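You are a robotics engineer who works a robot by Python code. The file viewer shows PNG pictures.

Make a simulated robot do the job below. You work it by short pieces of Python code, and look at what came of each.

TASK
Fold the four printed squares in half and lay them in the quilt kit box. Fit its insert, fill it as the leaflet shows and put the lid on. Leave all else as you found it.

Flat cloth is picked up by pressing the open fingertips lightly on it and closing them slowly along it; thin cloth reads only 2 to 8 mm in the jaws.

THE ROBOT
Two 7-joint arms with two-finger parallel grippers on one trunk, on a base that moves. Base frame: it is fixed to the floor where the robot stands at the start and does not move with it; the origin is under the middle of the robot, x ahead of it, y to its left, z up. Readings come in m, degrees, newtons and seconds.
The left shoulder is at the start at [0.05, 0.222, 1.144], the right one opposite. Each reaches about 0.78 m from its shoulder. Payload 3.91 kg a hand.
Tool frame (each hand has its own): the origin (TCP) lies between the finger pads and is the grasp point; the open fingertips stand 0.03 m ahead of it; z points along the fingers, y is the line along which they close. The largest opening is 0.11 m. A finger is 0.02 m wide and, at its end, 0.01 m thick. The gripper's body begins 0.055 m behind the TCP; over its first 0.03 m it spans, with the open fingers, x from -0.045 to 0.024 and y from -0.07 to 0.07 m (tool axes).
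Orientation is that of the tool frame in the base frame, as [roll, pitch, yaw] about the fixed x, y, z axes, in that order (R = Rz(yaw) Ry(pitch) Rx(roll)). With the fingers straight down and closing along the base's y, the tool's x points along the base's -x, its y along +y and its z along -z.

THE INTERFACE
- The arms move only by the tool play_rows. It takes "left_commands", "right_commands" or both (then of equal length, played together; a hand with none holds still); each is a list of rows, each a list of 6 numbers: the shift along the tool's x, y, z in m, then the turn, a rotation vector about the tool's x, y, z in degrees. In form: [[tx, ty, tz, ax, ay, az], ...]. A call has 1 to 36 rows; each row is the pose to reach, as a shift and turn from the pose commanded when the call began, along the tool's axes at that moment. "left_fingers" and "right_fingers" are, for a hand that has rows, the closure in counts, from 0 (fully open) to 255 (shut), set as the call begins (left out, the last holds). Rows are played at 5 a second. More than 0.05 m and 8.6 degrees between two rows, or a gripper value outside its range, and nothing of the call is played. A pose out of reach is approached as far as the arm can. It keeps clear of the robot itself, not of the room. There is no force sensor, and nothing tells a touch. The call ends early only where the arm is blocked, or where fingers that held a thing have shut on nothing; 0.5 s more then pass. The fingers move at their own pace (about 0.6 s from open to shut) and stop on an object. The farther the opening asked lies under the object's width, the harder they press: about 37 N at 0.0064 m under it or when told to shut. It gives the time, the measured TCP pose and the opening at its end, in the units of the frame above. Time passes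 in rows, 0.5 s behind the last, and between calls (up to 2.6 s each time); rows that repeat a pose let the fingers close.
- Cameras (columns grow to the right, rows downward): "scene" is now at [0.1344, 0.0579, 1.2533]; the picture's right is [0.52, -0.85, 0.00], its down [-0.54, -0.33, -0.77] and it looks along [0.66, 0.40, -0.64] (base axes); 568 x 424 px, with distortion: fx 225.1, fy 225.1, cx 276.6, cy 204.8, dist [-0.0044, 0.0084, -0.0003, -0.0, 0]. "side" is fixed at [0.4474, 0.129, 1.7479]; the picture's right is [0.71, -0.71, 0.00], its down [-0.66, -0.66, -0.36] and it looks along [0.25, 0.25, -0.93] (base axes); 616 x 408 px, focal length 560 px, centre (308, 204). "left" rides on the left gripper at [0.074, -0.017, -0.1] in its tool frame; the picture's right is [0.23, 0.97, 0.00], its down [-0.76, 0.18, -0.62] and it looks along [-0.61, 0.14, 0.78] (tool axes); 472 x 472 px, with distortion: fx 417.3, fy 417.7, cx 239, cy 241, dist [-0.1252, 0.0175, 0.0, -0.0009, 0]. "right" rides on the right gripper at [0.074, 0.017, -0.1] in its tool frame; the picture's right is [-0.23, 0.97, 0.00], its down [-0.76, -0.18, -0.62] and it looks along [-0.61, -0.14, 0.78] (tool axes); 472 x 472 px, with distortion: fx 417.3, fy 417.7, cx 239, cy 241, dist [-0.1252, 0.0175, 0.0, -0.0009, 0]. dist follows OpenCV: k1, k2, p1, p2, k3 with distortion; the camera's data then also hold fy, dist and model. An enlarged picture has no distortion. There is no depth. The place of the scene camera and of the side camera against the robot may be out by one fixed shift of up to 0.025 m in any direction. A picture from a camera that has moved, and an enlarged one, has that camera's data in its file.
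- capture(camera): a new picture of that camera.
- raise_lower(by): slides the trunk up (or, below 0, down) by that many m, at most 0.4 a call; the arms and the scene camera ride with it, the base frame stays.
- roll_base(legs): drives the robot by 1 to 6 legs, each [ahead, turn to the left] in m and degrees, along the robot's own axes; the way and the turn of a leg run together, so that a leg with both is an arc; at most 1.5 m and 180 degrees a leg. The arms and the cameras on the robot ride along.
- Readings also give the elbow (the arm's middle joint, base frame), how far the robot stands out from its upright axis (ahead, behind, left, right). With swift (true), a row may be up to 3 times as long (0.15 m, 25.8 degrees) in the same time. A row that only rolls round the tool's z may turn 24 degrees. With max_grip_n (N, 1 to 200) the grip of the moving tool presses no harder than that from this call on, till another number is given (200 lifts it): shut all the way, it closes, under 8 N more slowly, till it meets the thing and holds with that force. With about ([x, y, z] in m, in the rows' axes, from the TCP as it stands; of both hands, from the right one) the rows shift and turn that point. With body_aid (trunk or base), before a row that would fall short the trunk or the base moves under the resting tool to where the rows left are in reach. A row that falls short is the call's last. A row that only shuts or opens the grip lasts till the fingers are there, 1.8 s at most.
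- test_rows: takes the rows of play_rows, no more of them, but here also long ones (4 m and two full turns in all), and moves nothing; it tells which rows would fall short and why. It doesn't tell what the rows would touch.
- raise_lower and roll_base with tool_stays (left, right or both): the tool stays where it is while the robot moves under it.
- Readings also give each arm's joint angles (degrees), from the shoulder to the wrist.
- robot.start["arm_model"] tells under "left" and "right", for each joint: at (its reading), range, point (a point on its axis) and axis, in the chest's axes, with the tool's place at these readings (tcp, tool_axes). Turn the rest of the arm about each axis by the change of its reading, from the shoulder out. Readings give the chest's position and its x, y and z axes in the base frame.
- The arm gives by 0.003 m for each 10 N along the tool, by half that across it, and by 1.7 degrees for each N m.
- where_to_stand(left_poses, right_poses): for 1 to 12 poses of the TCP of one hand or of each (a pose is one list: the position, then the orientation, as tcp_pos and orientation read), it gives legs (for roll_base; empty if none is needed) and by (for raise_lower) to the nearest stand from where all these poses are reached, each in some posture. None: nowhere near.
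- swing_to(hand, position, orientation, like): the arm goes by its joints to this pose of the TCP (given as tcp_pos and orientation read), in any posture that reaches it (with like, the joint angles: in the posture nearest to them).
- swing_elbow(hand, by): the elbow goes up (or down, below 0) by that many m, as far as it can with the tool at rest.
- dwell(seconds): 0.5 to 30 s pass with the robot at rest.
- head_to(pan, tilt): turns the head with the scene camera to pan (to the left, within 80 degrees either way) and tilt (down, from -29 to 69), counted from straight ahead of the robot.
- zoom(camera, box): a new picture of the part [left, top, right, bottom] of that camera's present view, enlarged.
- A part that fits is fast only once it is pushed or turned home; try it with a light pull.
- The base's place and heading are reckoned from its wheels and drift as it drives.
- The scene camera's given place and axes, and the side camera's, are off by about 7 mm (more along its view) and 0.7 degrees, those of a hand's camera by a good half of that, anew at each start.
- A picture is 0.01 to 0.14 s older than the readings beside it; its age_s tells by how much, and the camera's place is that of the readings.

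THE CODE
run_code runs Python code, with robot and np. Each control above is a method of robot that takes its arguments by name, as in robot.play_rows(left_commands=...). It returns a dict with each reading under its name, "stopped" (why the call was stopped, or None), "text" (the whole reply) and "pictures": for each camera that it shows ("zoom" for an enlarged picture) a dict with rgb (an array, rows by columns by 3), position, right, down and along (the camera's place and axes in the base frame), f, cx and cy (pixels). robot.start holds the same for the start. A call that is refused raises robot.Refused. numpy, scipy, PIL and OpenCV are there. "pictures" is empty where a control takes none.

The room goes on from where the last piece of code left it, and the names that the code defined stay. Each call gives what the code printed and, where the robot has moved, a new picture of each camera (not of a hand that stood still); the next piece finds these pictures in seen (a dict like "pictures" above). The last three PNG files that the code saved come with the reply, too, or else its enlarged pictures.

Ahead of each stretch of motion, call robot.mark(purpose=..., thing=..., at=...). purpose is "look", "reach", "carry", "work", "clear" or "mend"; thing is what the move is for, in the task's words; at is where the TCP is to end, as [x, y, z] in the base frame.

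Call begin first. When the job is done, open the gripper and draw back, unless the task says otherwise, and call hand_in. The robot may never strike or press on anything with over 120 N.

Request:
begin()

```text
The code runs in /workdir/runs/start0.
clock: 0.0
left_tcp_pos: [0.324, 0.3937, 1.0896]
left_orientation: [179.9, 0.0, -179.9]
left_width: 0.11
left_joint angles: [7.1, 111.5, 6.1, 114.6, 114.9, -92.9, 25.1]
left_elbow: [0.056, 0.498, 1.257]
right_tcp_pos: [0.4026, 0.0304, 1.0532]
right_orientation: [180.0, 0.0, 179.9]
right_width: 0.11
right_joint angles: [100.4, 8.9, -83.7, 89.3, -79.7, 97.9, -98.2]
right_elbow: [0.342, -0.248, 1.2001]
trunk travel left (down, up): [-0.386, 0.096]
robot x, y, heading: [0.0007, -0.0009, 0.1]
stands out: [0.45, 0.29, 0.57, 0.3]
chest position: [-0.0001, -0.0, 1.1442]
chest axes: [[1.0, 0.0, 0.0], [0.0, 1.0, 0.0], [0.0, 0.0, 1.0]]
head pan, tilt: [31.5, 39.7]
at 0 s; pictures: scene, right, left, side
```

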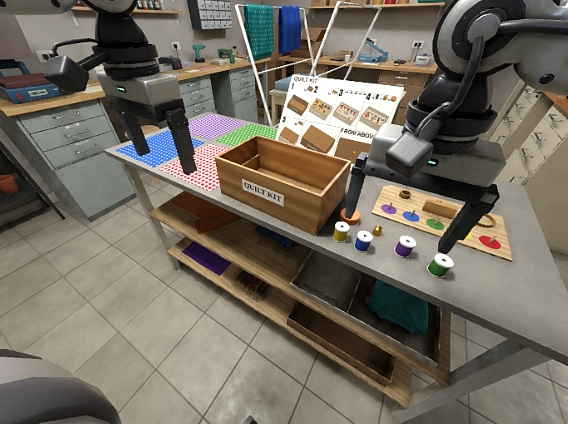

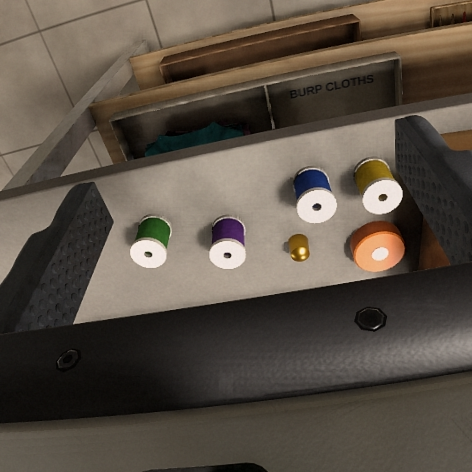

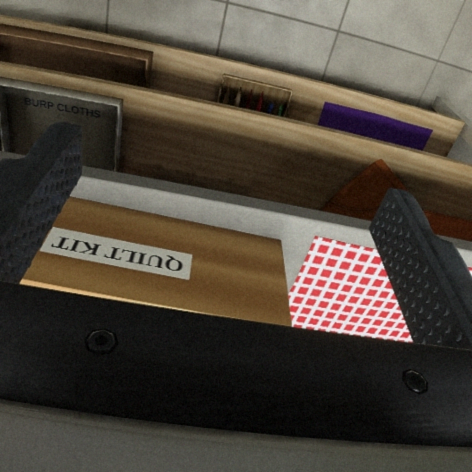

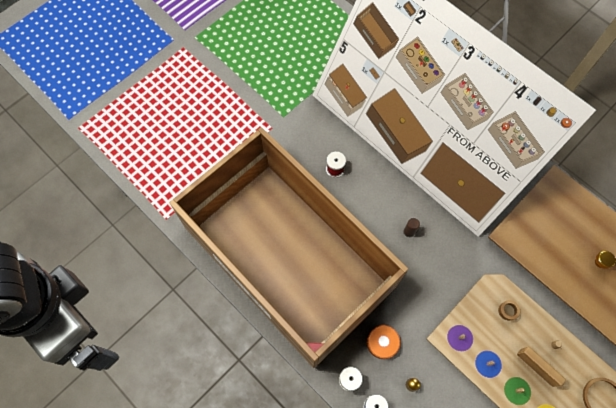

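```python
import pickle, cv2
from PIL import Image
print(robot.start.keys())
for k,v in robot.start['pictures'].items():
    print(k,{a:b for a,b in v.items() if a!='rgb'})
print(robot.start['arm_model'])
def sv(p,name,scale=1):
    a=p['rgb'] if isinstance(p,dict) else p
    if scale!=1: a=cv2.resize(a,None,fx=scale,fy=scale,interpolation=cv2.INTER_CUBIC)
    Image.fromarray(a).save(name+'.png')
def Z(cam,box,name=None):
    r=robot.zoom(camera=cam,box=[int(b) for b in box])
    p=r['pictures']['zoom']
    if name: sv(p,name)
    return p
p=Z('side',[310,0,610,240],'a');print(p['rgb'].shape,{a:b for a,b in p.items() if a!='rgb'})
p=Z('side',[340,0,490,110],'b')
p=Z('side',[430,50,600,180],'c')
```

```text
dict_keys(['stopped', 'text', 'clock', 'left_tcp_pos', 'left_orientation', 'left_width', 'left_joint angles', 'left_elbow', 'right_tcp_pos', 'right_orientation', 'right_width', 'right_joint angles', 'right_elbow', 'trunk travel left (down, up)', 'robot x, y, heading', 'stands out', 'chest position', 'chest axes', 'head pan, tilt', 'pictures', 'arm_model'])
scene {'position': array([0.1344, 0.0579, 1.2533]), 'right': array([ 0.5231, -0.8523,  0.    ]), 'down': array([-0.5445, -0.3341, -0.7694]), 'along': array([ 0.6557,  0.4024, -0.6388]), 'f': 225.1, 'cx': 276.6, 'cy': 204.8, 'fy': 225.1, 'dist': array([-0.0044,  0.0084, -0.0003, -0.    ,  0.    ]), 'model': 'radial', 'age_s': 0.135}
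right {'position': array([0.3293, 0.0476, 1.152 ]), 'right': array([2.301e-01, 9.731e-01, 8.000e-04]), 'down': array([ 0.7601, -0.1802,  0.6243]), 'along': array([ 0.6077, -0.143 , -0.7812]), 'f': 417.3, 'cx': 239.0, 'cy': 241.0, 'fy': 417.7, 'dist': array([-0.1252,  0.0175,  0.    , -0.0009,  0.    ]), 'model': 'radial', 'age_s': 0.116}
left {'position': array([0.2498, 0.3768, 1.1896]), 'right': array([-0.227 ,  0.9739,  0.0022]), 'down': array([0.7611, 0.1759, 0.6243]), 'along': array([ 0.6076,  0.1434, -0.7811]), 'f': 417.3, 'cx': 239.0, 'cy': 241.0, 'fy': 417.7, 'dist': array([-0.1252,  0.0175,  0.    , -0.0009,  0.    ]), 'model': 'radial', 'age_s': 0.124}
side {'position': array([0.4474, 0.129 , 1.7479]), 'right': array([ 0.7057, -0.7085,  0.    ]), 'down': array([-0.662 , -0.6594, -0.3564]), 'along': array([ 0.2525,  0.2515, -0.9343]), 'f': 560.5, 'cx': 308.0, 'cy': 204.0, 'age_s': 0.119}
{'left': {'at': [7.06, 111.47, 6.13, 114.56, 114.92, -92.92, 25.06], 'range': [[-66.0, 170.0], [-23.0, 147.0], [-147.0, 147.0], [2.0, 144.0], [-164.0, 164.0], [-115.0, 115.0], [-172.0, 172.0]], 'point': [[0.05, 0.1578, 0.0], [0.05, 0.2222, 0.0], [0.046, 0.3053, 0.0324], [0.0561, 0.4984, 0.1125], [0.1468, 0.4761, 0.1256], [0.324, 0.3934, 0.1354], [0.324, 0.3935, 0.0804]], 'axis': [[0.0, -1.0, 0.0], [0.9924, 0.0, 0.123], [0.045, -0.9306, -0.3633], [0.2198, 0.364, -0.9051], [-0.9051, 0.4223, -0.05], [-0.4228, -0.9062, -0.0016], [0.0002, -0.0018, 1.0]], 'slides': [False, False, False, False, False, False, False], 'tcp': [0.324, 0.3937, -0.0546], 'tool_axes': [[-1.0, -0.0009, 0.0002], [-0.0009, 1.0, 0.0018], [-0.0002, 0.0018, -1.0]]}, 'right': {'at': [100.42, 8.86, -83.73, 89.25, -79.73, 97.91, -98.23], 'range': [[-66.0, 170.0], [-23.0, 147.0], [-147.0, 147.0], [2.0, 144.0], [-164.0,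 164.0], [-115.0, 115.0], [-172.0, 172.0]], 'point': [[0.05, -0.1578, 0.0], [0.05, -0.2222, 0.0], [0.1368, -0.236, 0.016], [0.3418, -0.2484, 0.0559], [0.3744, -0.1614, 0.0721], [0.4025, 0.0305, 0.099], [0.4025, 0.0305, 0.044]], 'axis': [[0.0, -1.0, 0.0], [0.1808, 0.0, -0.9835], [0.9718, -0.154, 0.1787], [-0.1963, -0.1079, 0.9746], [0.1435, 0.9801, 0.1374], [-0.9894, 0.1449, -0.0003], [0.0003, -0.0003, -1.0]], 'slides': [False, False, False, False, False, False, False], 'tcp': [0.4026, 0.0304, -0.091], 'tool_axes': [[-1.0, 0.0018, -0.0003], [0.0018, 1.0, -0.0003], [0.0003, -0.0003, -1.0]]}}
(408, 616, 3) {'position': array([0.4474, 0.129 , 1.7479]), 'right': array([ 0.7057, -0.7085,  0.    ]), 'down': array([-0.662 , -0.6594, -0.3564]), 'along': array([ 0.2525,  0.2515, -0.9343]), 'f': 952.8, 'cx': 92.4, 'cy': 346.8, 'age_s': 0.119}
at 0 s; pictures: a.png, b.png, c.png
```

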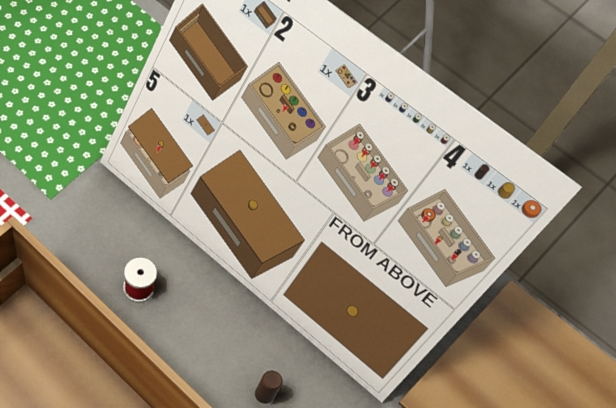

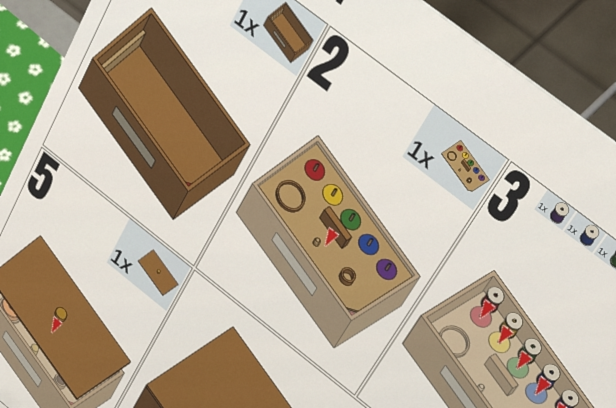

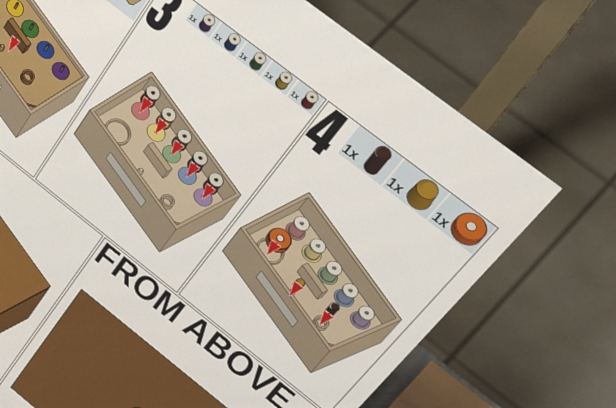

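```python
p=Z('side',[385,25,465,100],'a')
p=Z('side',[425,65,505,135],'b')
p=Z('side',[475,100,565,175],'c')
```

```text
at 0 s; pictures: a.png, b.png, c.png
```

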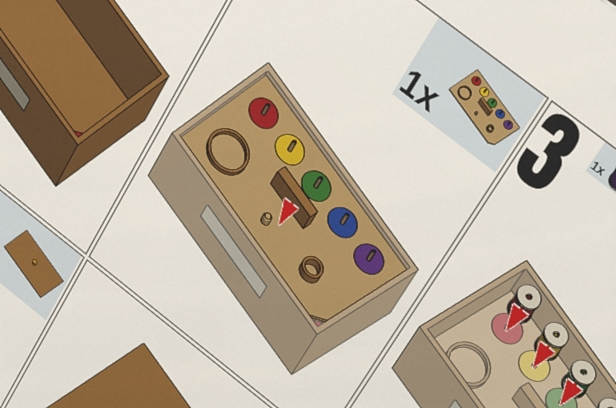

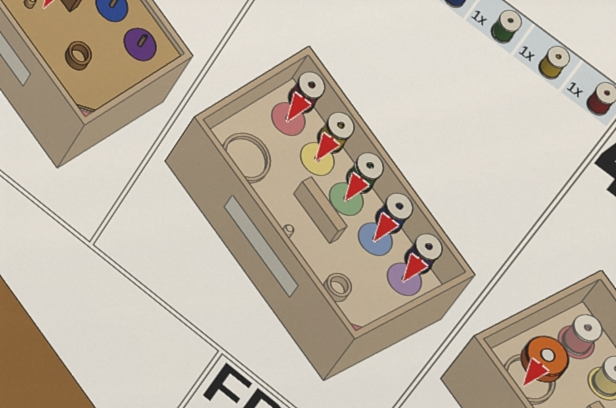

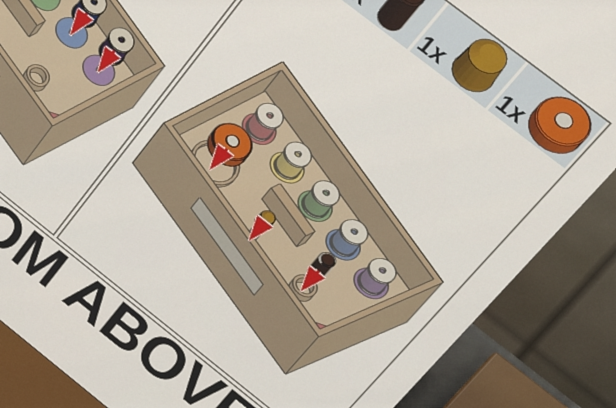

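```python
p=Z('side',[410,260,616,408],'a')
p=Z('side',[150,110,430,380],'b')
p=Z('scene',[360,160,530,290],'c')
```

```text
at 0 s; pictures: a.png, b.png, c.png
```

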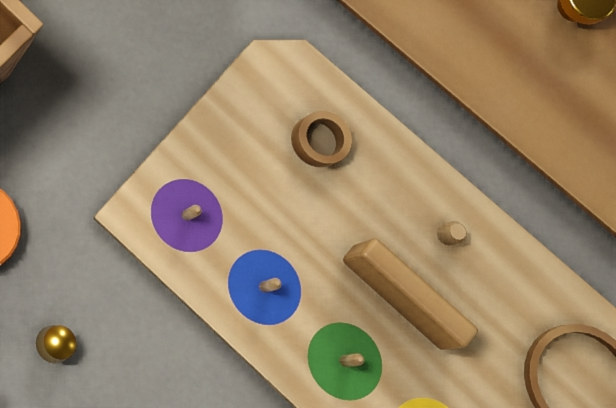

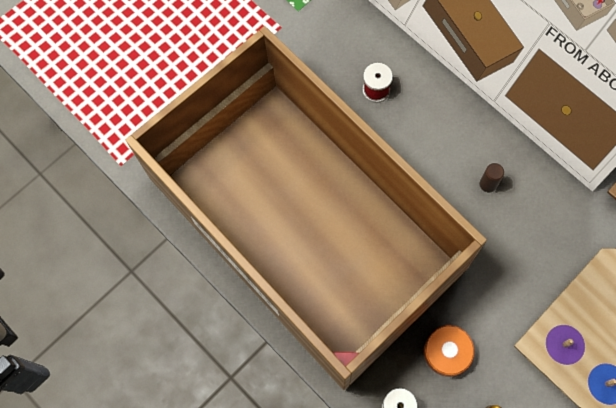

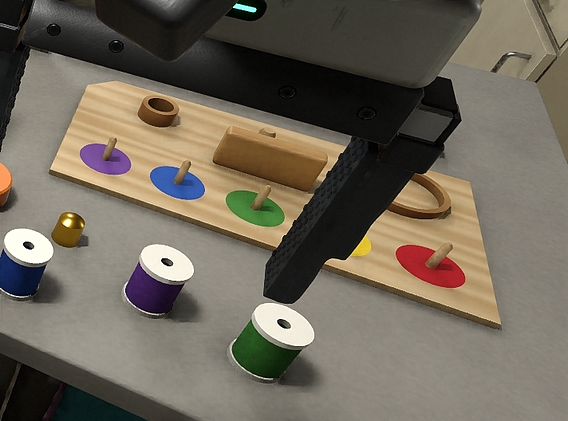

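```python
p=Z('scene',[270,65,410,170],'a')
p=Z('scene',[95,100,285,220],'b')
p=Z('scene',[200,120,370,250],'c')
```

```text
at 0 s; pictures: a.png, b.png, c.png
```

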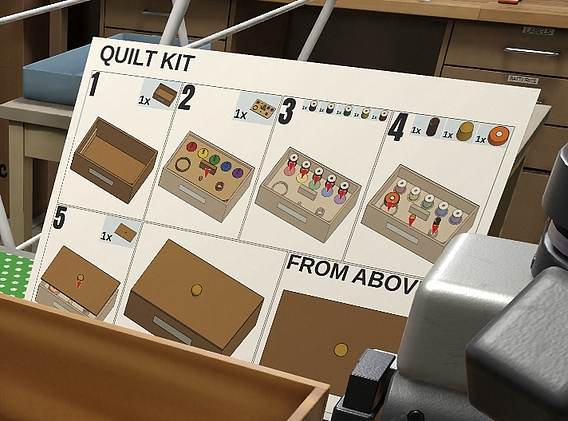

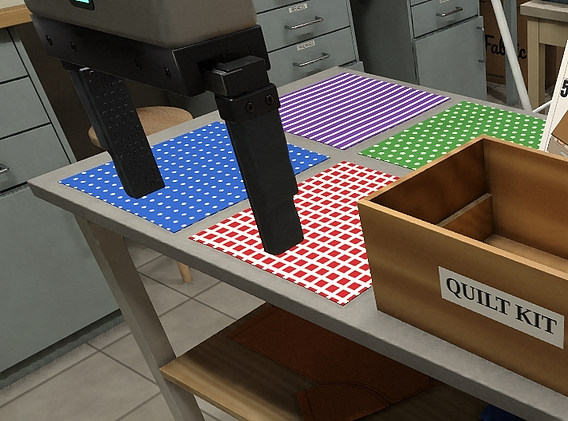

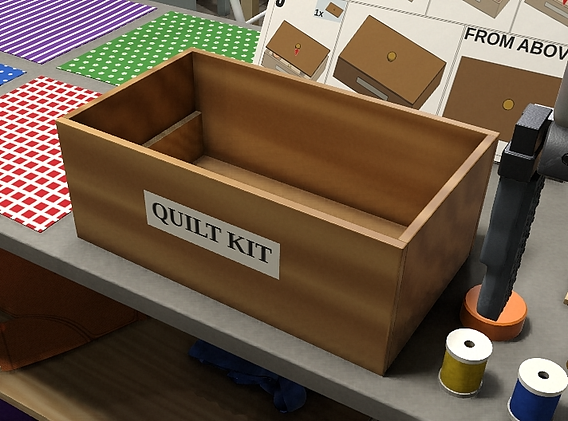

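```python
from scipy.spatial.transform import Rotation as Rot
def ray(p,u,v):
    fx=p['f'];fy=p.get('fy',fx)
    if 'dist' in p and p['dist'] is not None:
        K=np.array([[fx,0,p['cx']],[0,fy,p['cy']],[0,0,1.]])
        x,y=cv2.undistortPointsIter(np.array([[[u,v]]],float),K,np.array(p['dist'],float),None,None,(3,50,1e-9))[0,0]
    else: x,y=(u-p['cx'])/fx,(v-p['cy'])/fy
    d=x*np.array(p['right'])+y*np.array(p['down'])+np.array(p['along'])
    return np.array(p['position'],float),d/np.linalg.norm(d)
def onz(p,u,v,z):
    o,d=ray(p,u,v);return o+d*(z-o[2])/d[2]
def proj(p,X):
    X=np.atleast_2d(X)-p['position']
    c=np.stack([X@p['right'],X@p['down'],X@p['along']],1)
    x,y=c[:,0]/c[:,2],c[:,1]/c[:,2]
    if 'dist' in p:
        k1,k2,p1,p2,k3=p['dist'];r2=x*x+y*y;f=1+k1*r2+k2*r2**2+k3*r2**3
        x,y=x*f+2*p1*x*y+p2*(r2+2*x*x),y*f+p1*(r2+2*y*y)+2*p2*x*y
    return np.stack([x*p['f']+p['cx'],y*p.get('fy',p['f'])+p['cy']],1)
def tri(*obs):
    A=np.zeros((3,3));b=np.zeros(3);rs=[]
    for p,u,v in obs:
        o,d=ray(p,u,v);M=np.eye(3)-np.outer(d,d);A+=M;b+=M@o;rs.append((o,M))
    X=np.linalg.solve(A,b)
    return X,[round(float(np.linalg.norm(M@(X-o))),4) for o,M in rs]
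np.set_printoptions(precision=4,suppress=True,linewidth=150)
S0=robot.start['pictures']
sc_box=Z('scene',[200,120,370,250]); sd_box=Z('side',[150,110,430,380])
sc_ins=Z('scene',[360,160,530,290]); sd_ins=Z('side',[410,260,616,408])
sc_cl=Z('scene',[95,100,285,220])
for n,a,b in [('FL',(56,120),(127,139)),('BL',(192,47),(264,27)),('BR',(499,134),(487,240)),('FR',(405,248),(346,377))]:
    print(n,*tri((sc_box,*a),(sd_box,*b)))
print('ins near-left',*tri((sc_ins,49,171),(sd_ins,95,216)))
print('ins cham',*tri((sc_ins,86,86),(sd_ins,252,41)))
print('red FR',*tri((sc_cl,344,305),(sd_box,119,165)))
print('red FL',*tri((sc_cl,187,238),(S0['side'],79,127)))
print('blue FR',*tri((sc_cl,174,232),(S0['side'],69,119)))
print('blue BR',*tri((sc_cl,328,156),(S0['side'],174,39)))
print('green FL',*tri((sc_cl,358,153),(S0['side'],196,37)))
for n,a,b in [('green',(283,324),(147,254)),('purple',(171,262),(227,255)),('blue',(28,245),(316,206))]:
    print(n,*tri((sc_ins,*a),(S0['right'],*b)))
print('yellow',*tri((sc_box,468,343),(S0['right'],383,198)),*tri((S0['side'],351,378),(S0['right'],383,198)))
print('tape',*tri((S0['side'],384,341),(S0['right'],380,254)))
sv(S0['side'],'a',2);sv(S0['scene'],'b',2)
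```

```text
FL [0.5158 0.4885 0.964 ] [0.0001, 0.0001]
BL [0.6984 0.4815 0.9647] [0.0018, 0.0018]
BR [0.6914 0.1676 0.961 ] [0.0003, 0.0003]
FR [0.5068 0.1735 0.9623] [0.0007, 0.0007]
ins near-left [0.6641 0.0778 0.8411] [0.0005, 0.0005]
ins cham [0.8083 0.078  0.8427] [0.0008, 0.0008]
red FR [0.5007 0.5238 0.8445] [0.0021, 0.0021]
red FL [0.5034 0.7746 0.8435] [0.0005, 0.0005]
blue FR [0.5015 0.798  0.8456] [0.0011, 0.0011]
blue BR [0.7509 0.7971 0.8459] [0.0008, 0.0008]
green FL [0.785  0.7723 0.8433] [0.0008, 0.0008]
green [ 0.5227 -0.0746  0.8992] [0.0012, 0.0012]
purple [ 0.5308 -0.0103  0.9079] [0.0011, 0.0011]
blue [0.5071 0.066  0.8999] [0.0024, 0.0024]
yellow [0.5204 0.1185 0.8885] [0.0032, 0.0032] [0.533  0.1216 0.8682] [0.0011, 0.0011]
tape [0.6119 0.1227 0.8488] [0.0013, 0.0013]
at 0 s; pictures: a.png, b.png
```

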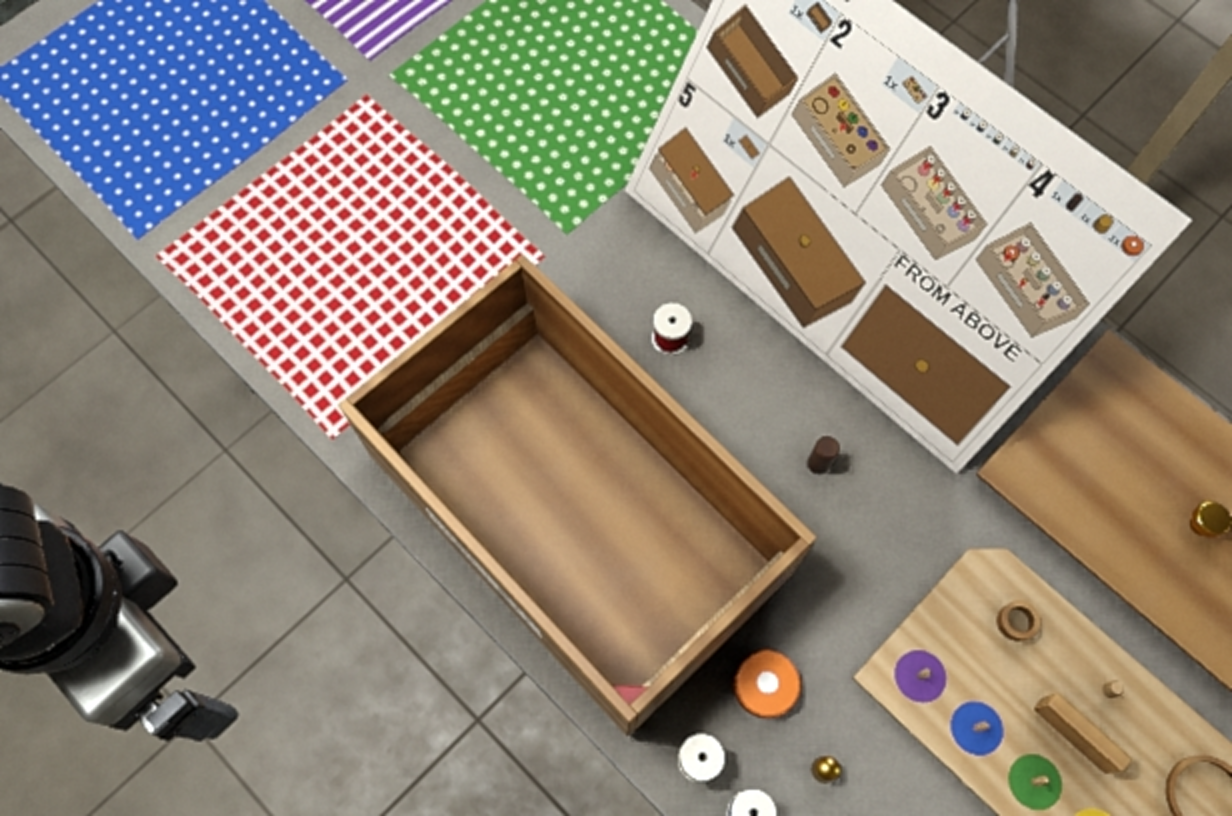

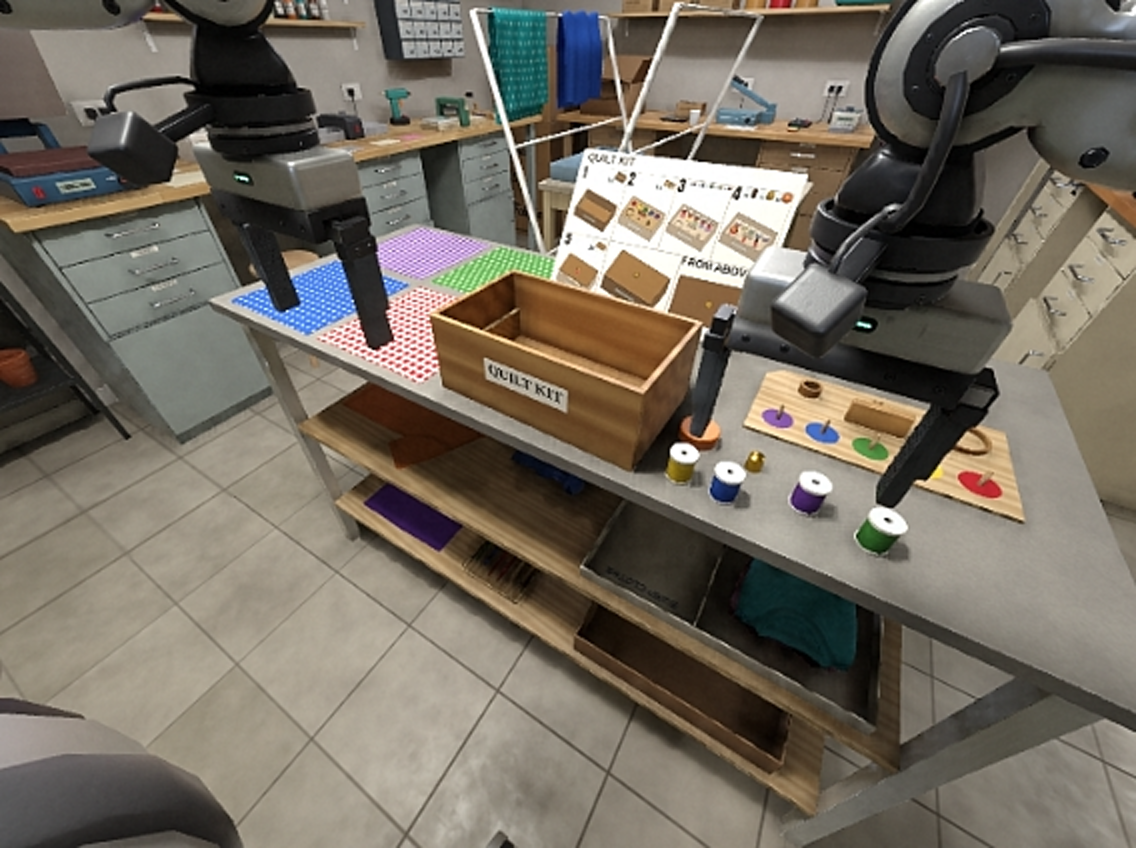

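```python
robot.mark(purpose="look",thing="floor and table front on the way to the squares",at=[0.324,0.3937,1.0896])
r=robot.head_to(pan=45,tilt=69)
print(r['text'])
P1=robot.capture(camera='scene')['pictures']['scene']
sv(P1,'a',2)
print({a:b for a,b in P1.items() if a!='rgb'})
```

```text
clock: 1.3
left_tcp_pos: [0.324, 0.3937, 1.0896]
left_orientation: [179.9, 0.0, -179.9]
left_width: 0.11
left_joint angles: [7.1, 111.5, 6.1, 114.6, 114.9, -92.9, 25.1]
left_elbow: [0.056, 0.498, 1.257]
right_tcp_pos: [0.4026, 0.0304, 1.0532]
right_orientation: [180.0, 0.0, 179.9]
right_width: 0.11
right_joint angles: [100.4, 8.9, -83.7, 89.3, -79.7, 97.9, -98.2]
right_elbow: [0.342, -0.248, 1.2001]
trunk travel left (down, up): [-0.386, 0.096]
robot x, y, heading: [0.0007, -0.0009, 0.1]
stands out: [0.45, 0.29, 0.57, 0.3]
chest position: [-0.0001, -0.0, 1.1442]
chest axes: [[1.0, 0.0, 0.0], [0.0, 1.0, 0.0], [0.0, 0.0, 1.0]]
head pan, tilt: [44.9, 68.7]
{'position': array([0.0882, 0.048 , 1.207 ]), 'right': array([ 0.7054, -0.7088,  0.    ]), 'down': array([-0.6604, -0.6571, -0.3634]), 'along': array([ 0.2576,  0.2563, -0.9316]), 'f': 225.1, 'cx': 276.6, 'cy': 204.8, 'fy': 225.1, 'dist': array([-0.0044,  0.0084, -0.0003, -0.    ,  0.    ]), 'model': 'radial', 'age_s': 0.106}
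at 1 s; pictures: scene, side, a.png
```

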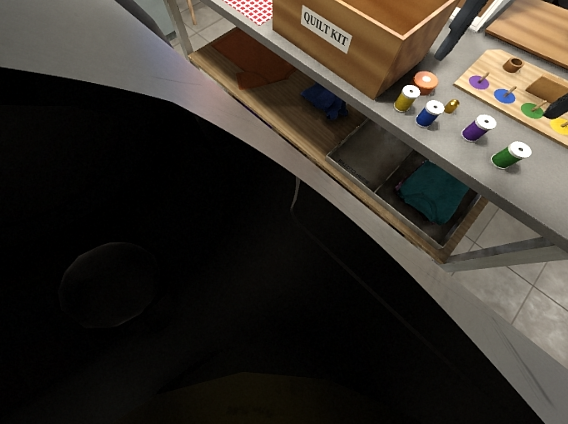

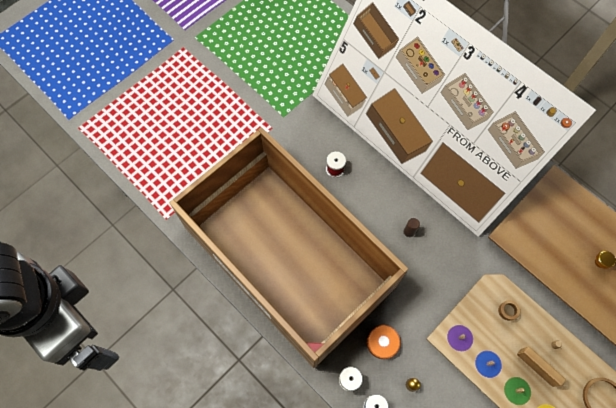

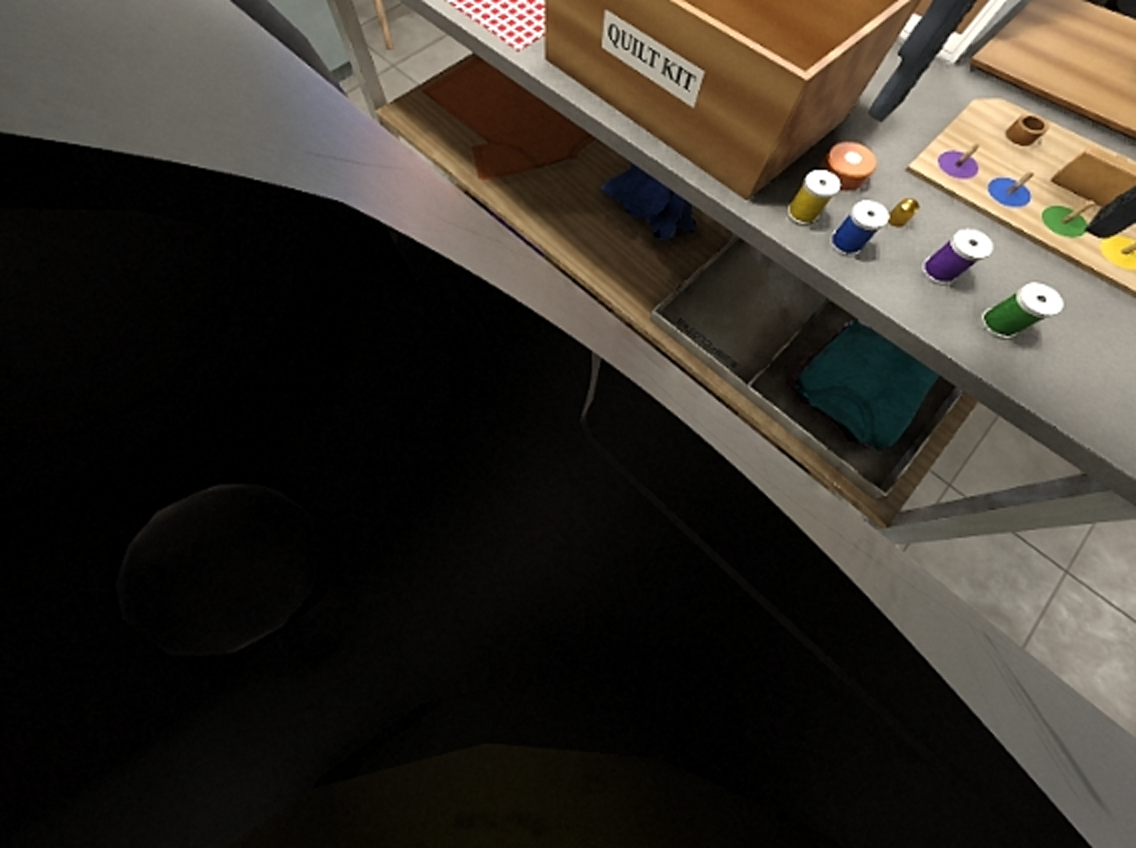

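```python
for z in (0,0.1,0.2,0.3,0.4): print(z,onz(S0['scene'],250,416,z))
zl=Z('left',[30,190,350,350],'a')
zs=Z('side',[20,290,140,390],'b')
zr=Z('right',[110,140,420,290],'c')
```

```text
0 [0.212  0.2331 0.    ]
0.1 [0.2058 0.2191 0.1   ]
0.2 [0.1996 0.2051 0.2   ]
0.3 [0.1934 0.1912 0.3   ]
0.4 [0.1872 0.1772 0.4   ]
at 1 s; pictures: a.png, b.png, c.png
```

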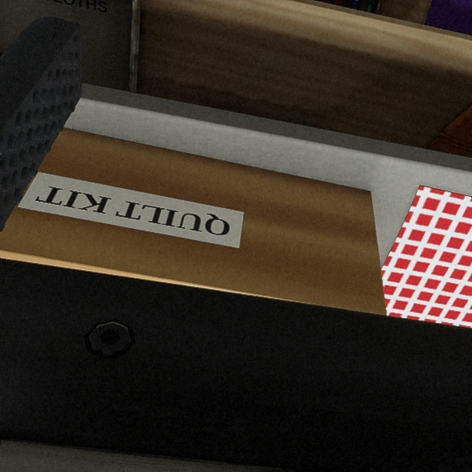

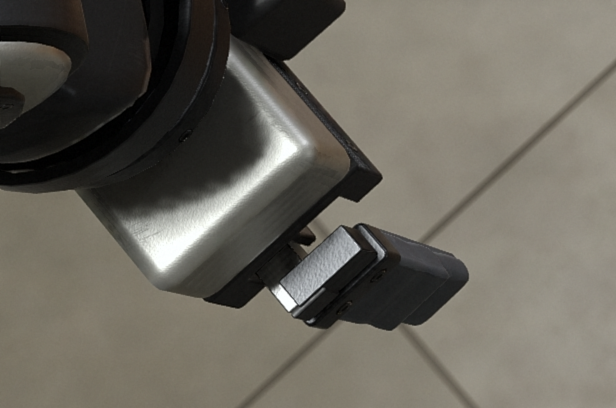

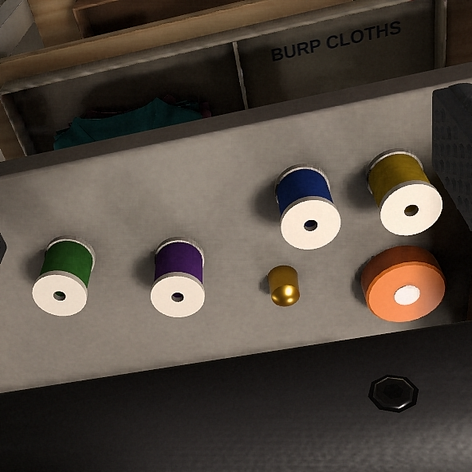

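```python
from scipy.optimize import least_squares
OBS=[]  # (cam, pic, stand, name,u,v,sigma_px)
def ob(cam,p,d,stand=0,s=1.0,k=1):
    for n,(u,v) in d.items():
        if k!=1: u,v=(u+.5)/k-.5,(v+.5)/k-.5
        OBS.append((cam,p,stand,n,u,v,s))
STAND={0:(0.,0.,0.)}
FIX={}
CAL={}
def corr(p,cam,stand=0,cal=None):
    cal=CAL if cal is None else cal
    q=dict(p);R=np.stack([p['right'],p['down'],p['along']],1)
    c=cal[cam];pos=np.array(p['position'])+R@c[:3];R=R@Rot.from_rotvec(c[3:]).as_matrix()
    if cam in('scene','side'): pos=pos+cal['shift']
    if cam!='side' and stand!=0 and ('st',stand) in cal:
        e=cal[('st',stand)];o=np.array([*STAND[stand][:2],0]);Rz=Rot.from_euler('z',e[2]).as_matrix()
        pos=Rz@(pos-o)+o+[e[0],e[1],0];R=Rz@R
    q['position']=pos;q['right'],q['down'],q['along']=R.T
    return q
PTS={};EXTRA=[]
def bundle(verbose=True):
    names=sorted({o[3] for o in OBS});stands=sorted({o[2] for o in OBS}-{0})
    for n in names:
        if n not in PTS:
            oo=[(o[1],o[4],o[5]) for o in OBS if o[3]==n]
            PTS[n]=FIX[n][0] if n in FIX else (tri(*oo)[0] if len(oo)>1 else onz(*oo[0],0.85))
    cams=['scene','side','left','right']
    def un(x):
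        cal={c:x[6*i:6*i+6] for i,c in enumerate(cams)};cal['shift']=x[24:27];k=27
        for s in stands: cal[('st',s)]=x[k:k+3];k+=3
        return cal,{n:x[k+3*i:k+3*i+3] for i,n in enumerate(names)}
    groups={}
    for o in OBS: groups.setdefault((o[0],id(o[1]),o[2]),[]).append(o)
    def res(x,det=False):
        cal,P=un(x);r=[];D=[]
        for (c,_,s),oo in groups.items():
            q=corr(oo[0][1],c,s,cal);e=proj(q,np.array([P[o[3]] for o in oo]))-np.array([[o[4],o[5]] for o in oo])
            r+=list((e/np.array([[o[6]] for o in oo])).ravel());D+=[(c,o[3],ee,o[6]) for o,ee in zip(oo,e)]
        if det: return D
        for c in cams:
            f=1 if c in('scene','side') else .55
            r+=list(cal[c][:3]/(np.array([.004,.004,.007])*f))+list(cal[c][3:]/(np.radians(.5)*f))
        r+=list(cal['shift']/.012)
        for s in stands: r+=list(cal[('st',s)]/[.02,.02,.03])
        for n,(X,sg) in FIX.items():
            if n in P: r+=list((P[n]-X)/sg)
        for f in EXTRA: r+=list(np.atleast_1d(f(P)))
        return np.array(r)
    x0=np.concatenate([CAL.get(c,np.zeros(6)) for c in cams]+[CAL.get('shift',np.zeros(3))]+[CAL.get(('st',s),np.zeros(3)) for s in stands]+[PTS[n] for n in names])
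    so=least_squares(res,x0,loss='soft_l1',f_scale=2,x_scale=0.01)
    cal,P=un(so.x);CAL.update(cal);PTS.update(P)
    if verbose:
        for k,v in cal.items(): print(k,v)
        for n in names: print(n,P[n])
    for c,n,e,s in res(so.x,True):
        if np.linalg.norm(e)>2.5*s: print('  res',c,n,e.round(1))
    print('cost',so.cost)
ob('left',zl,dict(redFR=(419,185),bFL0=(371,191),lBL=(244,212),lTL=(239,248),lBR=(39,172),lTR=(19,207)))
ob('scene',sc_box,dict(lTL=(144,190),lTR=(279,243),lBL=(148,224),lBR=(279,279),bFL0=(78,237),bFR0=(386,375),redFR=(41,232),bFL=(56,120),bBL=(192,47),bBR=(499,134),bFR=(405,248),yellow=(468,343),blue=(543,374)),s=1.5)
ob('side',sd_box,dict(bFL=(127,139),bBL=(264,27),bBR=(487,240),bFR=(346,377),redFR=(119,165),tape=(450,349),yellow=(400,405)),s=1.5)
ob('right',zr,dict(green=(59,296),purple=(177,296),blue=(311,225),yellow=(411,210),tape=(406,295)))
ob('scene',P1,dict(yellow=(820,180),blue=(868,211),purple=(973,243),green=(1042,298),tape=(853,159),lTL=(604,10),lTR=(704,72),lBL=(602,48),lBR=(695,107),redFR=(520,50),bFR=(806,79),bFR0=(749,197),bFL0=(545,62)),k=2,s=1)
ob('scene',sc_ins,dict(green=(283,324),purple=(171,262),blue=(28,245),iNL=(49,171),iC1=(86,86)),s=1.5)
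ob('side',sd_ins,dict(iNL=(95,216),iC1=(252,41)),s=1.5)
ob('side',S0['side'],dict(redFL=(158,257),blueFR=(138,239),blueBR=(348,78),greenFL=(391,74),blue=(754,812)),k=2,s=.8)
ob('scene',sc_cl,dict(redFL=(187,238),blueFR=(174,232),blueBR=(328,156),greenFL=(358,153),redFR=(344,305),tipL1=(284,248),tipL2=(146,191)),s=2)
ob('side',zs,dict(tipL1=(461,272)),s=8)
ob('scene',sc_ins,dict(tipR=(281,297)),s=5)
FIX['tipL1']=(np.array([.324,.3937-.060,1.0596]),.002);FIX['tipL2']=(np.array([.324,.3937+.060,1.0596]),.002);FIX['tipR']=(np.array([.4026,.0304-.06,1.0232]),.002)
EXTRA.append(lambda P:[(P[n][2]-P['redFR'][2])/.001 for n in('redFL','blueFR','blueBR','greenFL')]+[(P[n][2]+.002-P['redFR'][2])/.001 for n in('bFL0','bFR0')]+[(P[n][2]-P['bFL'][2])/.0005 for n in('bBL','bBR','bFR')]+[(P[n][2]-P['green'][2])/.0003 for n in('purple','blue','yellow')])
bundle()
```

```text
scene [ 0.0015  0.0009 -0.0024  0.0001 -0.0037 -0.0039]
side [-0.0017  0.0027  0.0004 -0.0039 -0.0011  0.0011]
left [-0.0004  0.0001  0.0003 -0.0004 -0.0011 -0.0001]
right [-0.0002  0.0015 -0.0065 -0.0021 -0.0007 -0.0027]
shift [ 0.0003 -0.0023 -0.0046]
bBL [0.6915 0.4759 0.9621]
bBR [0.6827 0.1636 0.9619]
bFL [0.51   0.4824 0.962 ]
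bFL0 [0.5098 0.4835 0.8411]
bFR [0.5008 0.1692 0.962 ]
bFR0 [0.5027 0.1679 0.8415]
blue [0.5227 0.066  0.8815]
blueBR [0.7429 0.7898 0.8435]
blueFR [0.4945 0.7903 0.8435]
green [ 0.5393 -0.0843  0.8815]
greenFL [0.7751 0.7637 0.8434]
iC1 [0.7984 0.075  0.8448]
iNL [0.6558 0.0745 0.8434]
lBL [0.5073 0.3918 0.8924]
lBR [0.5037 0.2626 0.8925]
lTL [0.5068 0.3917 0.9267]
lTR [0.5034 0.2631 0.9264]
purple [ 0.5554 -0.0172  0.8815]
redFL [0.4954 0.7632 0.8435]
redFR [0.495  0.516  0.8435]
tape [0.6025 0.1193 0.8621]
tipL1 [0.3252 0.3347 1.0585]
tipL2 [0.3238 0.454  1.0601]
tipR [ 0.4013 -0.0303  1.022 ]
yellow [0.525  0.1187 0.8815]
  res side tipL1 [-21.8   9.3]
cost 19.90322571689451
at 1 s; pictures: none, as the robot has not moved
```

```python
def Rdown(yaw,tx=0,ty=0):
    # fingers down; tool x points along heading 'yaw' (deg) in base; then tilts about the tool's x, y
    return Rot.from_euler('z',yaw,degrees=True)*Rot.from_euler('x',180,degrees=True)*Rot.from_rotvec([tx,ty,0],degrees=True)
def pose(p,R): return [float(a) for a in p]+[float(a) for a in R.as_euler('xyz',degrees=True)]
zt=0.842
for nm,x,y0 in [('red',.62,.64),('blue',.62,.915),('green',.90,.64),('gnear',.79,.64),('pnear',.79,.915)]:
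    for withbox in (0,1):
        L=[pose([x,y0+.11,zt+.03],Rdown(90))];R=[pose([x,y0-.11,zt+.03],Rdown(-90))]
        if withbox: L+=[pose([.66,.435,1.05],Rdown(90))];R+=[pose([.66,.215,1.05],Rdown(-90))]
        try:
            r=robot.where_to_stand(left_poses=L,right_poses=R);print(nm,withbox,r['text'][:300])
        except Exception as e: print(nm,e)
for n,uv in dict(shelf1L=(302,428),shelf1R=(888,765),shelf2L=(336,505),shelf2R=(815,812),legLfoot=(350,540),legRfoot=(790,840),tabFL=(210,300),tabBL=(420,222),tabBR=(1048,370),edge=(1135,700)).items():
    q=corr(S0['scene'],'scene');o,d=ray(q,uv[0]/2,uv[1]/2)
    print(n,'x=.5:',o+d*(.5-o[0])/d[0],'z=0:',onz(q,uv[0]/2,uv[1]/2,0),'z=zt',onz(q,uv[0]/2,uv[1]/2,zt))
```

```text
red 0 legs: [[0.0, 76.0], [0.6185, 0.0], [0.0, -76.0]]
by: 0.0
red 1 legs: [[0.0, 71.6], [0.4743, 0.0], [0.0, -71.6]]
by: -0.1
blue 0 legs: [[0.0, 79.7], [0.8385, 0.0], [0.0, -79.7]]
by: 0.0
blue 1 legs: None
by: None
green 0 legs: None
by: None
green 1 legs: None
by: None
gnear 0 legs: None
by: None
gnear 1 legs: None
by: None
pnear 0 legs: None
by: None
pnear 1 legs: None
by: None
shelf1L x=.5: [0.5    0.9952 0.52  ] z=0: [0.7613 1.6667 0.    ] z=zt [0.3382 0.5794 0.842 ]
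shelf1R x=.5: [ 0.5    -0.236   0.5126] z=0: [ 0.755  -0.4371  0.    ] z=zt [ 0.3362 -0.1068  0.842 ]
shelf2L x=.5: [0.5    1.0136 0.214 ] z=0: [0.5758 1.2121 0.    ] z=zt [0.2777 0.4311 0.842 ]
shelf2R x=.5: [ 0.5    -0.2438  0.2321] z=0: [ 0.5836 -0.3115  0.    ] z=zt [ 0.2803 -0.0658  0.842 ]
legLfoot x=.5: [0.5    1.0348 0.0256] z=0: [0.5077 1.0553 0.    ] z=zt [0.2555 0.38   0.842 ]
legRfoot x=.5: [ 0.5    -0.2651  0.0366] z=0: [ 0.5111 -0.2747  0.    ] z=zt [ 0.2566 -0.0538  0.842 ]
tabFL x=.5: [0.5    1.1371 0.8175] z=0: [1.1937 3.1886 0.    ] z=zt [0.4792 1.0757 0.842 ]
tabBL x=.5: [0.5    0.4571 1.0883] z=0: [2.9749 3.1849 0.    ] z=zt [1.0601 1.0745 0.842 ]
tabBR x=.5: [ 0.5    -0.0882  1.0856] z=0: [ 2.9274 -1.0241  0.    ] z=zt [ 1.0447 -0.2982  0.842 ]
edge x=.5: [ 0.5    -0.2765  0.8285] z=0: [ 1.2213 -0.925   0.    ] z=zt [ 0.4882 -0.2659  0.842 ]
at 1 s; pictures: scene, side
```

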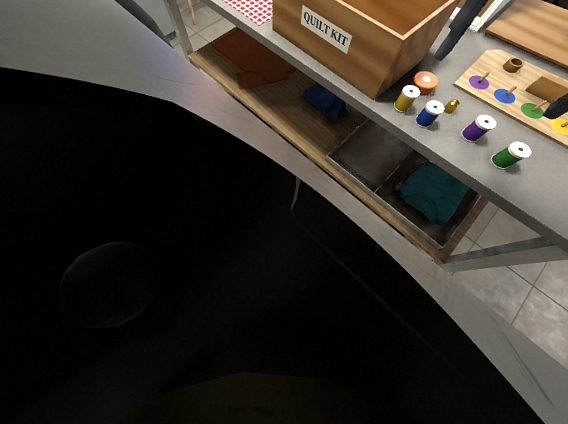

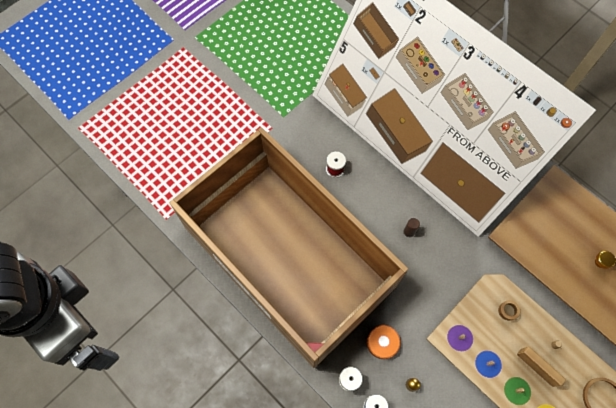

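```python
AM=robot.start['arm_model']
def _rot(a,t):
    K=np.array([[0,-a[2],a[1]],[a[2],0,-a[0]],[-a[1],a[0],0]]);return np.eye(3)+np.sin(t)*K+(1-np.cos(t))*K@K
for h in AM:
    m=AM[h];m['ax']=np.array(m['axis']);m['ax']/=np.linalg.norm(m['ax'],axis=1)[:,None];m['pt']=np.array(m['point']);m['rg']=np.array(m['range'])
    m['R0']=Rot.from_matrix(np.array(m['tool_axes']).T).as_matrix()
def fk(h,q,jac=False):
    m=AM[h];R=np.eye(3);t=np.zeros(3);A=[];Pn=[]
    for i in range(7):
        A.append(R@m['ax'][i]);Pn.append(R@m['pt'][i]+t)
        Ri=_rot(m['ax'][i],np.radians(q[i]-m['at'][i]));ti=m['pt'][i]-Ri@m['pt'][i]
        t=R@ti+t;R=R@Ri
    p=R@np.array(m['tcp'])+t;Rt=R@m['R0']
    if jac:
        A=np.array(A);Pn=np.array(Pn);J=np.vstack([np.cross(A,p-Pn).T,A.T]);return p,Rt,J,Pn
    return p,Rt
def ik(h,p,R,q0,it=60):
    q=np.array(q0,float);rg=AM[h]['rg'];Rm=R.as_matrix()
    for k in range(it):
        pp,Rt,J,Pn=fk(h,q,True);e=np.r_[p-pp,.3*Rot.from_matrix(Rm@Rt.T).as_rotvec()];J[3:]*=.3
        if np.linalg.norm(e)<2e-4: break
        W=np.ones(7)
        for _ in range(2):
            Jw=J*W;dq=W*(Jw.T@np.linalg.solve(Jw@Jw.T+1e-4*np.eye(6),e))
            W=np.where(((q<=rg[:,0]+2.01)&(dq<0))|((q>=rg[:,1]-2.01)&(dq>0)),0,W)
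        dq=np.degrees(dq);dq*=min(1,12/max(1e-9,np.abs(dq).max()));q=np.clip(q+dq,rg[:,0]+2,rg[:,1]-2)
    return q,np.linalg.norm(e),Pn[3]
def tochest(p,R,st):
    Rz=Rot.from_euler('z',st[2],degrees=True);return Rz.inv().apply(np.array(p)-[st[0],st[1],st[3]]),Rz.inv()*R
print(fk('left',AM['left']['at']))
for x in (.72,.76,.80,.84,.88):
    r=robot.where_to_stand(left_poses=[pose([x,.5,zt+.03],Rdown(180))]);print(x,r['text'].replace('\n',' '))
for x in (.80,.84,.88,.92):
    r=robot.where_to_stand(right_poses=[pose([x,-.05,zt+.06],Rdown(180))]);print(x,r['text'].replace('\n',' '))
```

```text
(array([ 0.324 ,  0.3937, -0.0546]), array([[-1.    , -0.0009, -0.0002],
       [-0.0009,  1.    ,  0.0018],
       [ 0.0002,  0.0018, -1.    ]]))
0.72 legs: [[0.0, 45.0], [0.2121, 0.0], [0.0, -75.0]] by: 0.0
0.76 legs: [[0.0, 56.3], [0.2704, 0.0], [0.0, -86.3]] by: -0.1
0.8 legs: [[0.0, 63.4], [0.3354, 0.0], [0.0, -123.4]] by: 0.0
0.84 legs: [[0.0, 68.2], [0.4039, 0.0], [0.0, -128.2]] by: -0.1
0.88 legs: [[0.0, 68.2], [0.4039, 0.0], [0.0, -128.2]] by: -0.1
0.8 legs: [[0.15, 0.0], [0.0, 60.0]] by: 0.0
0.84 legs: [[0.15, 0.0], [0.0, 60.0]] by: 0.0
0.88 legs: [[0.15, 0.0], [0.0, 60.0]] by: 0.0
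0.92 legs: [[0.15, 0.0], [0.0, 60.0]] by: 0.0
at 1 s; pictures: scene, side
```

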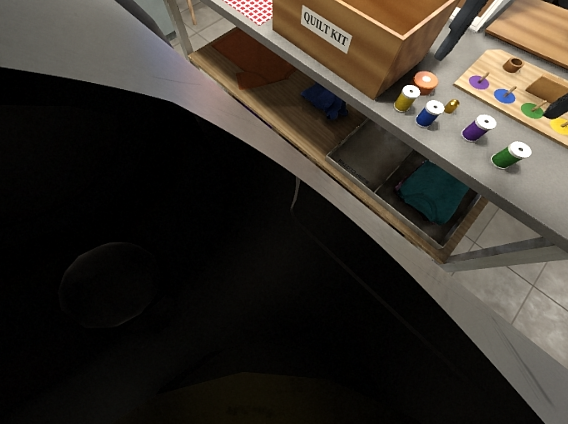

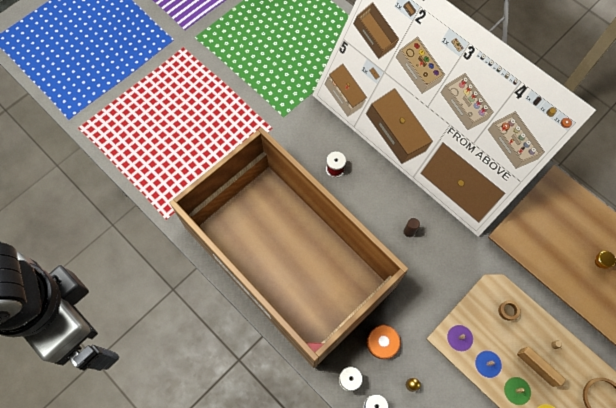

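```python
def wdist(h,p,R,st):
    pc,Rc=tochest(p,R,st);w=pc-Rc.apply([0,0,.19]);return np.linalg.norm(w-np.array([.05,.2222 if h=='left' else -.2222,0]))
hs=.095
T={'red':(.62,.64,zt+.03),'blue':(.62,.915,zt+.03),'boxhi':(.665,.323,1.12),'boxlo':(.53,.326,.915)}
for y in (.5,.55,.6,.65):
  for hd in (-20,-10,0,10,20,30):
    st=(.16,y,hd,1.144)
    print(y,hd,{k:(round(wdist('left',[x,yy+hs,z],Rdown(90),st),3),round(wdist('right',[x,yy-hs,z],Rdown(-90),st),3)) for k,(x,yy,z) in T.items()})
print([ (e,round(np.linalg.norm((lambda P:P[5]-P[1])(fk('left',[7,111,6,e,114,-92,25],True)[3])),3)) for e in (2,10,20,30,40,60)])
```

```text
0.5 -20 {'red': (np.float64(0.35), np.float64(0.565)), 'blue': (np.float64(0.471), np.float64(0.737)), 'boxhi': (np.float64(0.498), np.float64(0.561)), 'boxlo': (np.float64(0.369), np.float64(0.403))}
0.5 -10 {'red': (np.float64(0.382), np.float64(0.532)), 'blue': (np.float64(0.485), np.float64(0.713)), 'boxhi': (np.float64(0.536), np.float64(0.523)), 'boxlo': (np.float64(0.406), np.float64(0.364))}
0.5 0 {'red': (np.float64(0.418), np.float64(0.496)), 'blue': (np.float64(0.508), np.float64(0.685)), 'boxhi': (np.float64(0.572), np.float64(0.487)), 'boxlo': (np.float64(0.441), np.float64(0.326))}
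0.5 10 {'red': (np.float64(0.457), np.float64(0.459)), 'blue': (np.float64(0.537), np.float64(0.653)), 'boxhi': (np.float64(0.606), np.float64(0.453)), 'boxlo': (np.float64(0.474), np.float64(0.291))}
0.5 20 {'red': (np.float64(0.496), np.float64(0.42)), 'blue': (np.float64(0.571), np.float64(0.618)), 'boxhi': (np.float64(0.638), np.float64(0.424)), 'boxlo': (np.float64(0.504), np.float64(0.262))}
0.5 30 {'red': (np.float64(0.534), np.float64(0.381)), 'blue': (np.float64(0.609), np.float64(0.581)), 'boxhi': (np.float64(0.667), np.float64(0.402)), 'boxlo': (np.float64(0.53), np.float64(0.241))}
0.55 -20 {'red': (np.float64(0.347), np.float64(0.543)), 'blue': (np.float64(0.439), np.float64(0.701)), 'boxhi': (np.float64(0.528), np.float64(0.567)), 'boxlo': (np.float64(0.407), np.float64(0.412))}
0.55 -10 {'red': (np.float64(0.382), np.float64(0.508)), 'blue': (np.float64(0.456), np.float64(0.675)), 'boxhi': (np.float64(0.564), np.float64(0.53)), 'boxlo': (np.float64(0.443), np.float64(0.373))}
0.55 0 {'red': (np.float64(0.42), np.float64(0.471)), 'blue': (np.float64(0.481), np.float64(0.646)), 'boxhi': (np.float64(0.6), np.float64(0.495)), 'boxlo': (np.float64(0.477), np.float64(0.337))}
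0.55 10 {'red': (np.float64(0.459), np.float64(0.433)), 'blue': (np.float64(0.513), np.float64(0.613)), 'boxhi': (np.float64(0.633), np.float64(0.463)), 'boxlo': (np.float64(0.508), np.float64(0.305))}
0.55 20 {'red': (np.float64(0.498), np.float64(0.394)), 'blue': (np.float64(0.548), np.float64(0.577)), 'boxhi': (np.float64(0.664), np.float64(0.436)), 'boxlo': (np.float64(0.535), np.float64(0.281))}
0.55 30 {'red': (np.float64(0.535), np.float64(0.356)), 'blue': (np.float64(0.587), np.float64(0.54)), 'boxhi': (np.float64(0.691), np.float64(0.418)), 'boxlo': (np.float64(0.56), np.float64(0.266))}
0.6 -20 {'red': (np.float64(0.351), np.float64(0.524)), 'blue': (np.float64(0.41), np.float64(0.667)), 'boxhi': (np.float64(0.56), np.float64(0.578)), 'boxlo': (np.float64(0.447), np.float64(0.426))}
0.6 -10 {'red': (np.float64(0.388), np.float64(0.488)), 'blue': (np.float64(0.43), np.float64(0.639)), 'boxhi': (np.float64(0.596), np.float64(0.541)), 'boxlo': (np.float64(0.482), np.float64(0.388))}
0.6 0 {'red': (np.float64(0.427), np.float64(0.45)), 'blue': (np.float64(0.458), np.float64(0.609)), 'boxhi': (np.float64(0.631), np.float64(0.507)), 'boxlo': (np.float64(0.515), np.float64(0.354))}
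0.6 10 {'red': (np.float64(0.466), np.float64(0.411)), 'blue': (np.float64(0.492), np.float64(0.575)), 'boxhi': (np.float64(0.663), np.float64(0.477)), 'boxlo': (np.float64(0.544), np.float64(0.326))}
0.6 20 {'red': (np.float64(0.504), np.float64(0.373)), 'blue': (np.float64(0.529), np.float64(0.538)), 'boxhi': (np.float64(0.692), np.float64(0.454)), 'boxlo': (np.float64(0.57), np.float64(0.307))}
0.6 30 {'red': (np.float64(0.54), np.float64(0.336)), 'blue': (np.float64(0.568), np.float64(0.5)), 'boxhi': (np.float64(0.718), np.float64(0.439)), 'boxlo': (np.float64(0.592), np.float64(0.298))}
0.65 -20 {'red': (np.float64(0.363), np.float64(0.51)), 'blue': (np.float64(0.386), np.float64(0.635)), 'boxhi': (np.float64(0.594), np.float64(0.593)), 'boxlo': (np.float64(0.489), np.float64(0.445))}
0.65 -10 {'red': (np.float64(0.401), np.float64(0.473)), 'blue': (np.float64(0.41), np.float64(0.606)), 'boxhi': (np.float64(0.63), np.float64(0.557)), 'boxlo': (np.float64(0.523), np.float64(0.409))}
0.65 0 {'red': (np.float64(0.44), np.float64(0.434)), 'blue': (np.float64(0.44), np.float64(0.573)), 'boxhi': (np.float64(0.664), np.float64(0.524)), 'boxlo': (np.float64(0.555), np.float64(0.378))}
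0.65 10 {'red': (np.float64(0.478), np.float64(0.395)), 'blue': (np.float64(0.476), np.float64(0.538)), 'boxhi': (np.float64(0.695), np.float64(0.496)), 'boxlo': (np.float64(0.582), np.float64(0.353))}
0.65 20 {'red': (np.float64(0.515), np.float64(0.358)), 'blue': (np.float64(0.514), np.float64(0.501)), 'boxhi': (np.float64(0.723), np.float64(0.476)), 'boxlo': (np.float64(0.606), np.float64(0.338))}
0.65 30 {'red': (np.float64(0.55), np.float64(0.323)), 'blue': (np.float64(0.553), np.float64(0.463)), 'boxhi': (np.float64(0.747), np.float64(0.464)), 'boxlo': (np.float64(0.626), np.float64(0.334))}
[(2, np.float64(0.586)), (10, np.float64(0.587)), (20, np.float64(0.584)), (30, np.float64(0.576)), (40, np.float64(0.564)), (60, np.float64(0.527))]
at 1 s; pictures: none, as the robot has not moved
```

```python
robot.mark(purpose="look",thing="floor on the way to the squares",at=[0.324,0.3937,1.0896])
r=robot.head_to(pan=75,tilt=28)
P2=robot.capture(camera='scene')['pictures']['scene']
sv(P2,'a',2)
```

```text
at 3 s; pictures: scene, side, a.png
```

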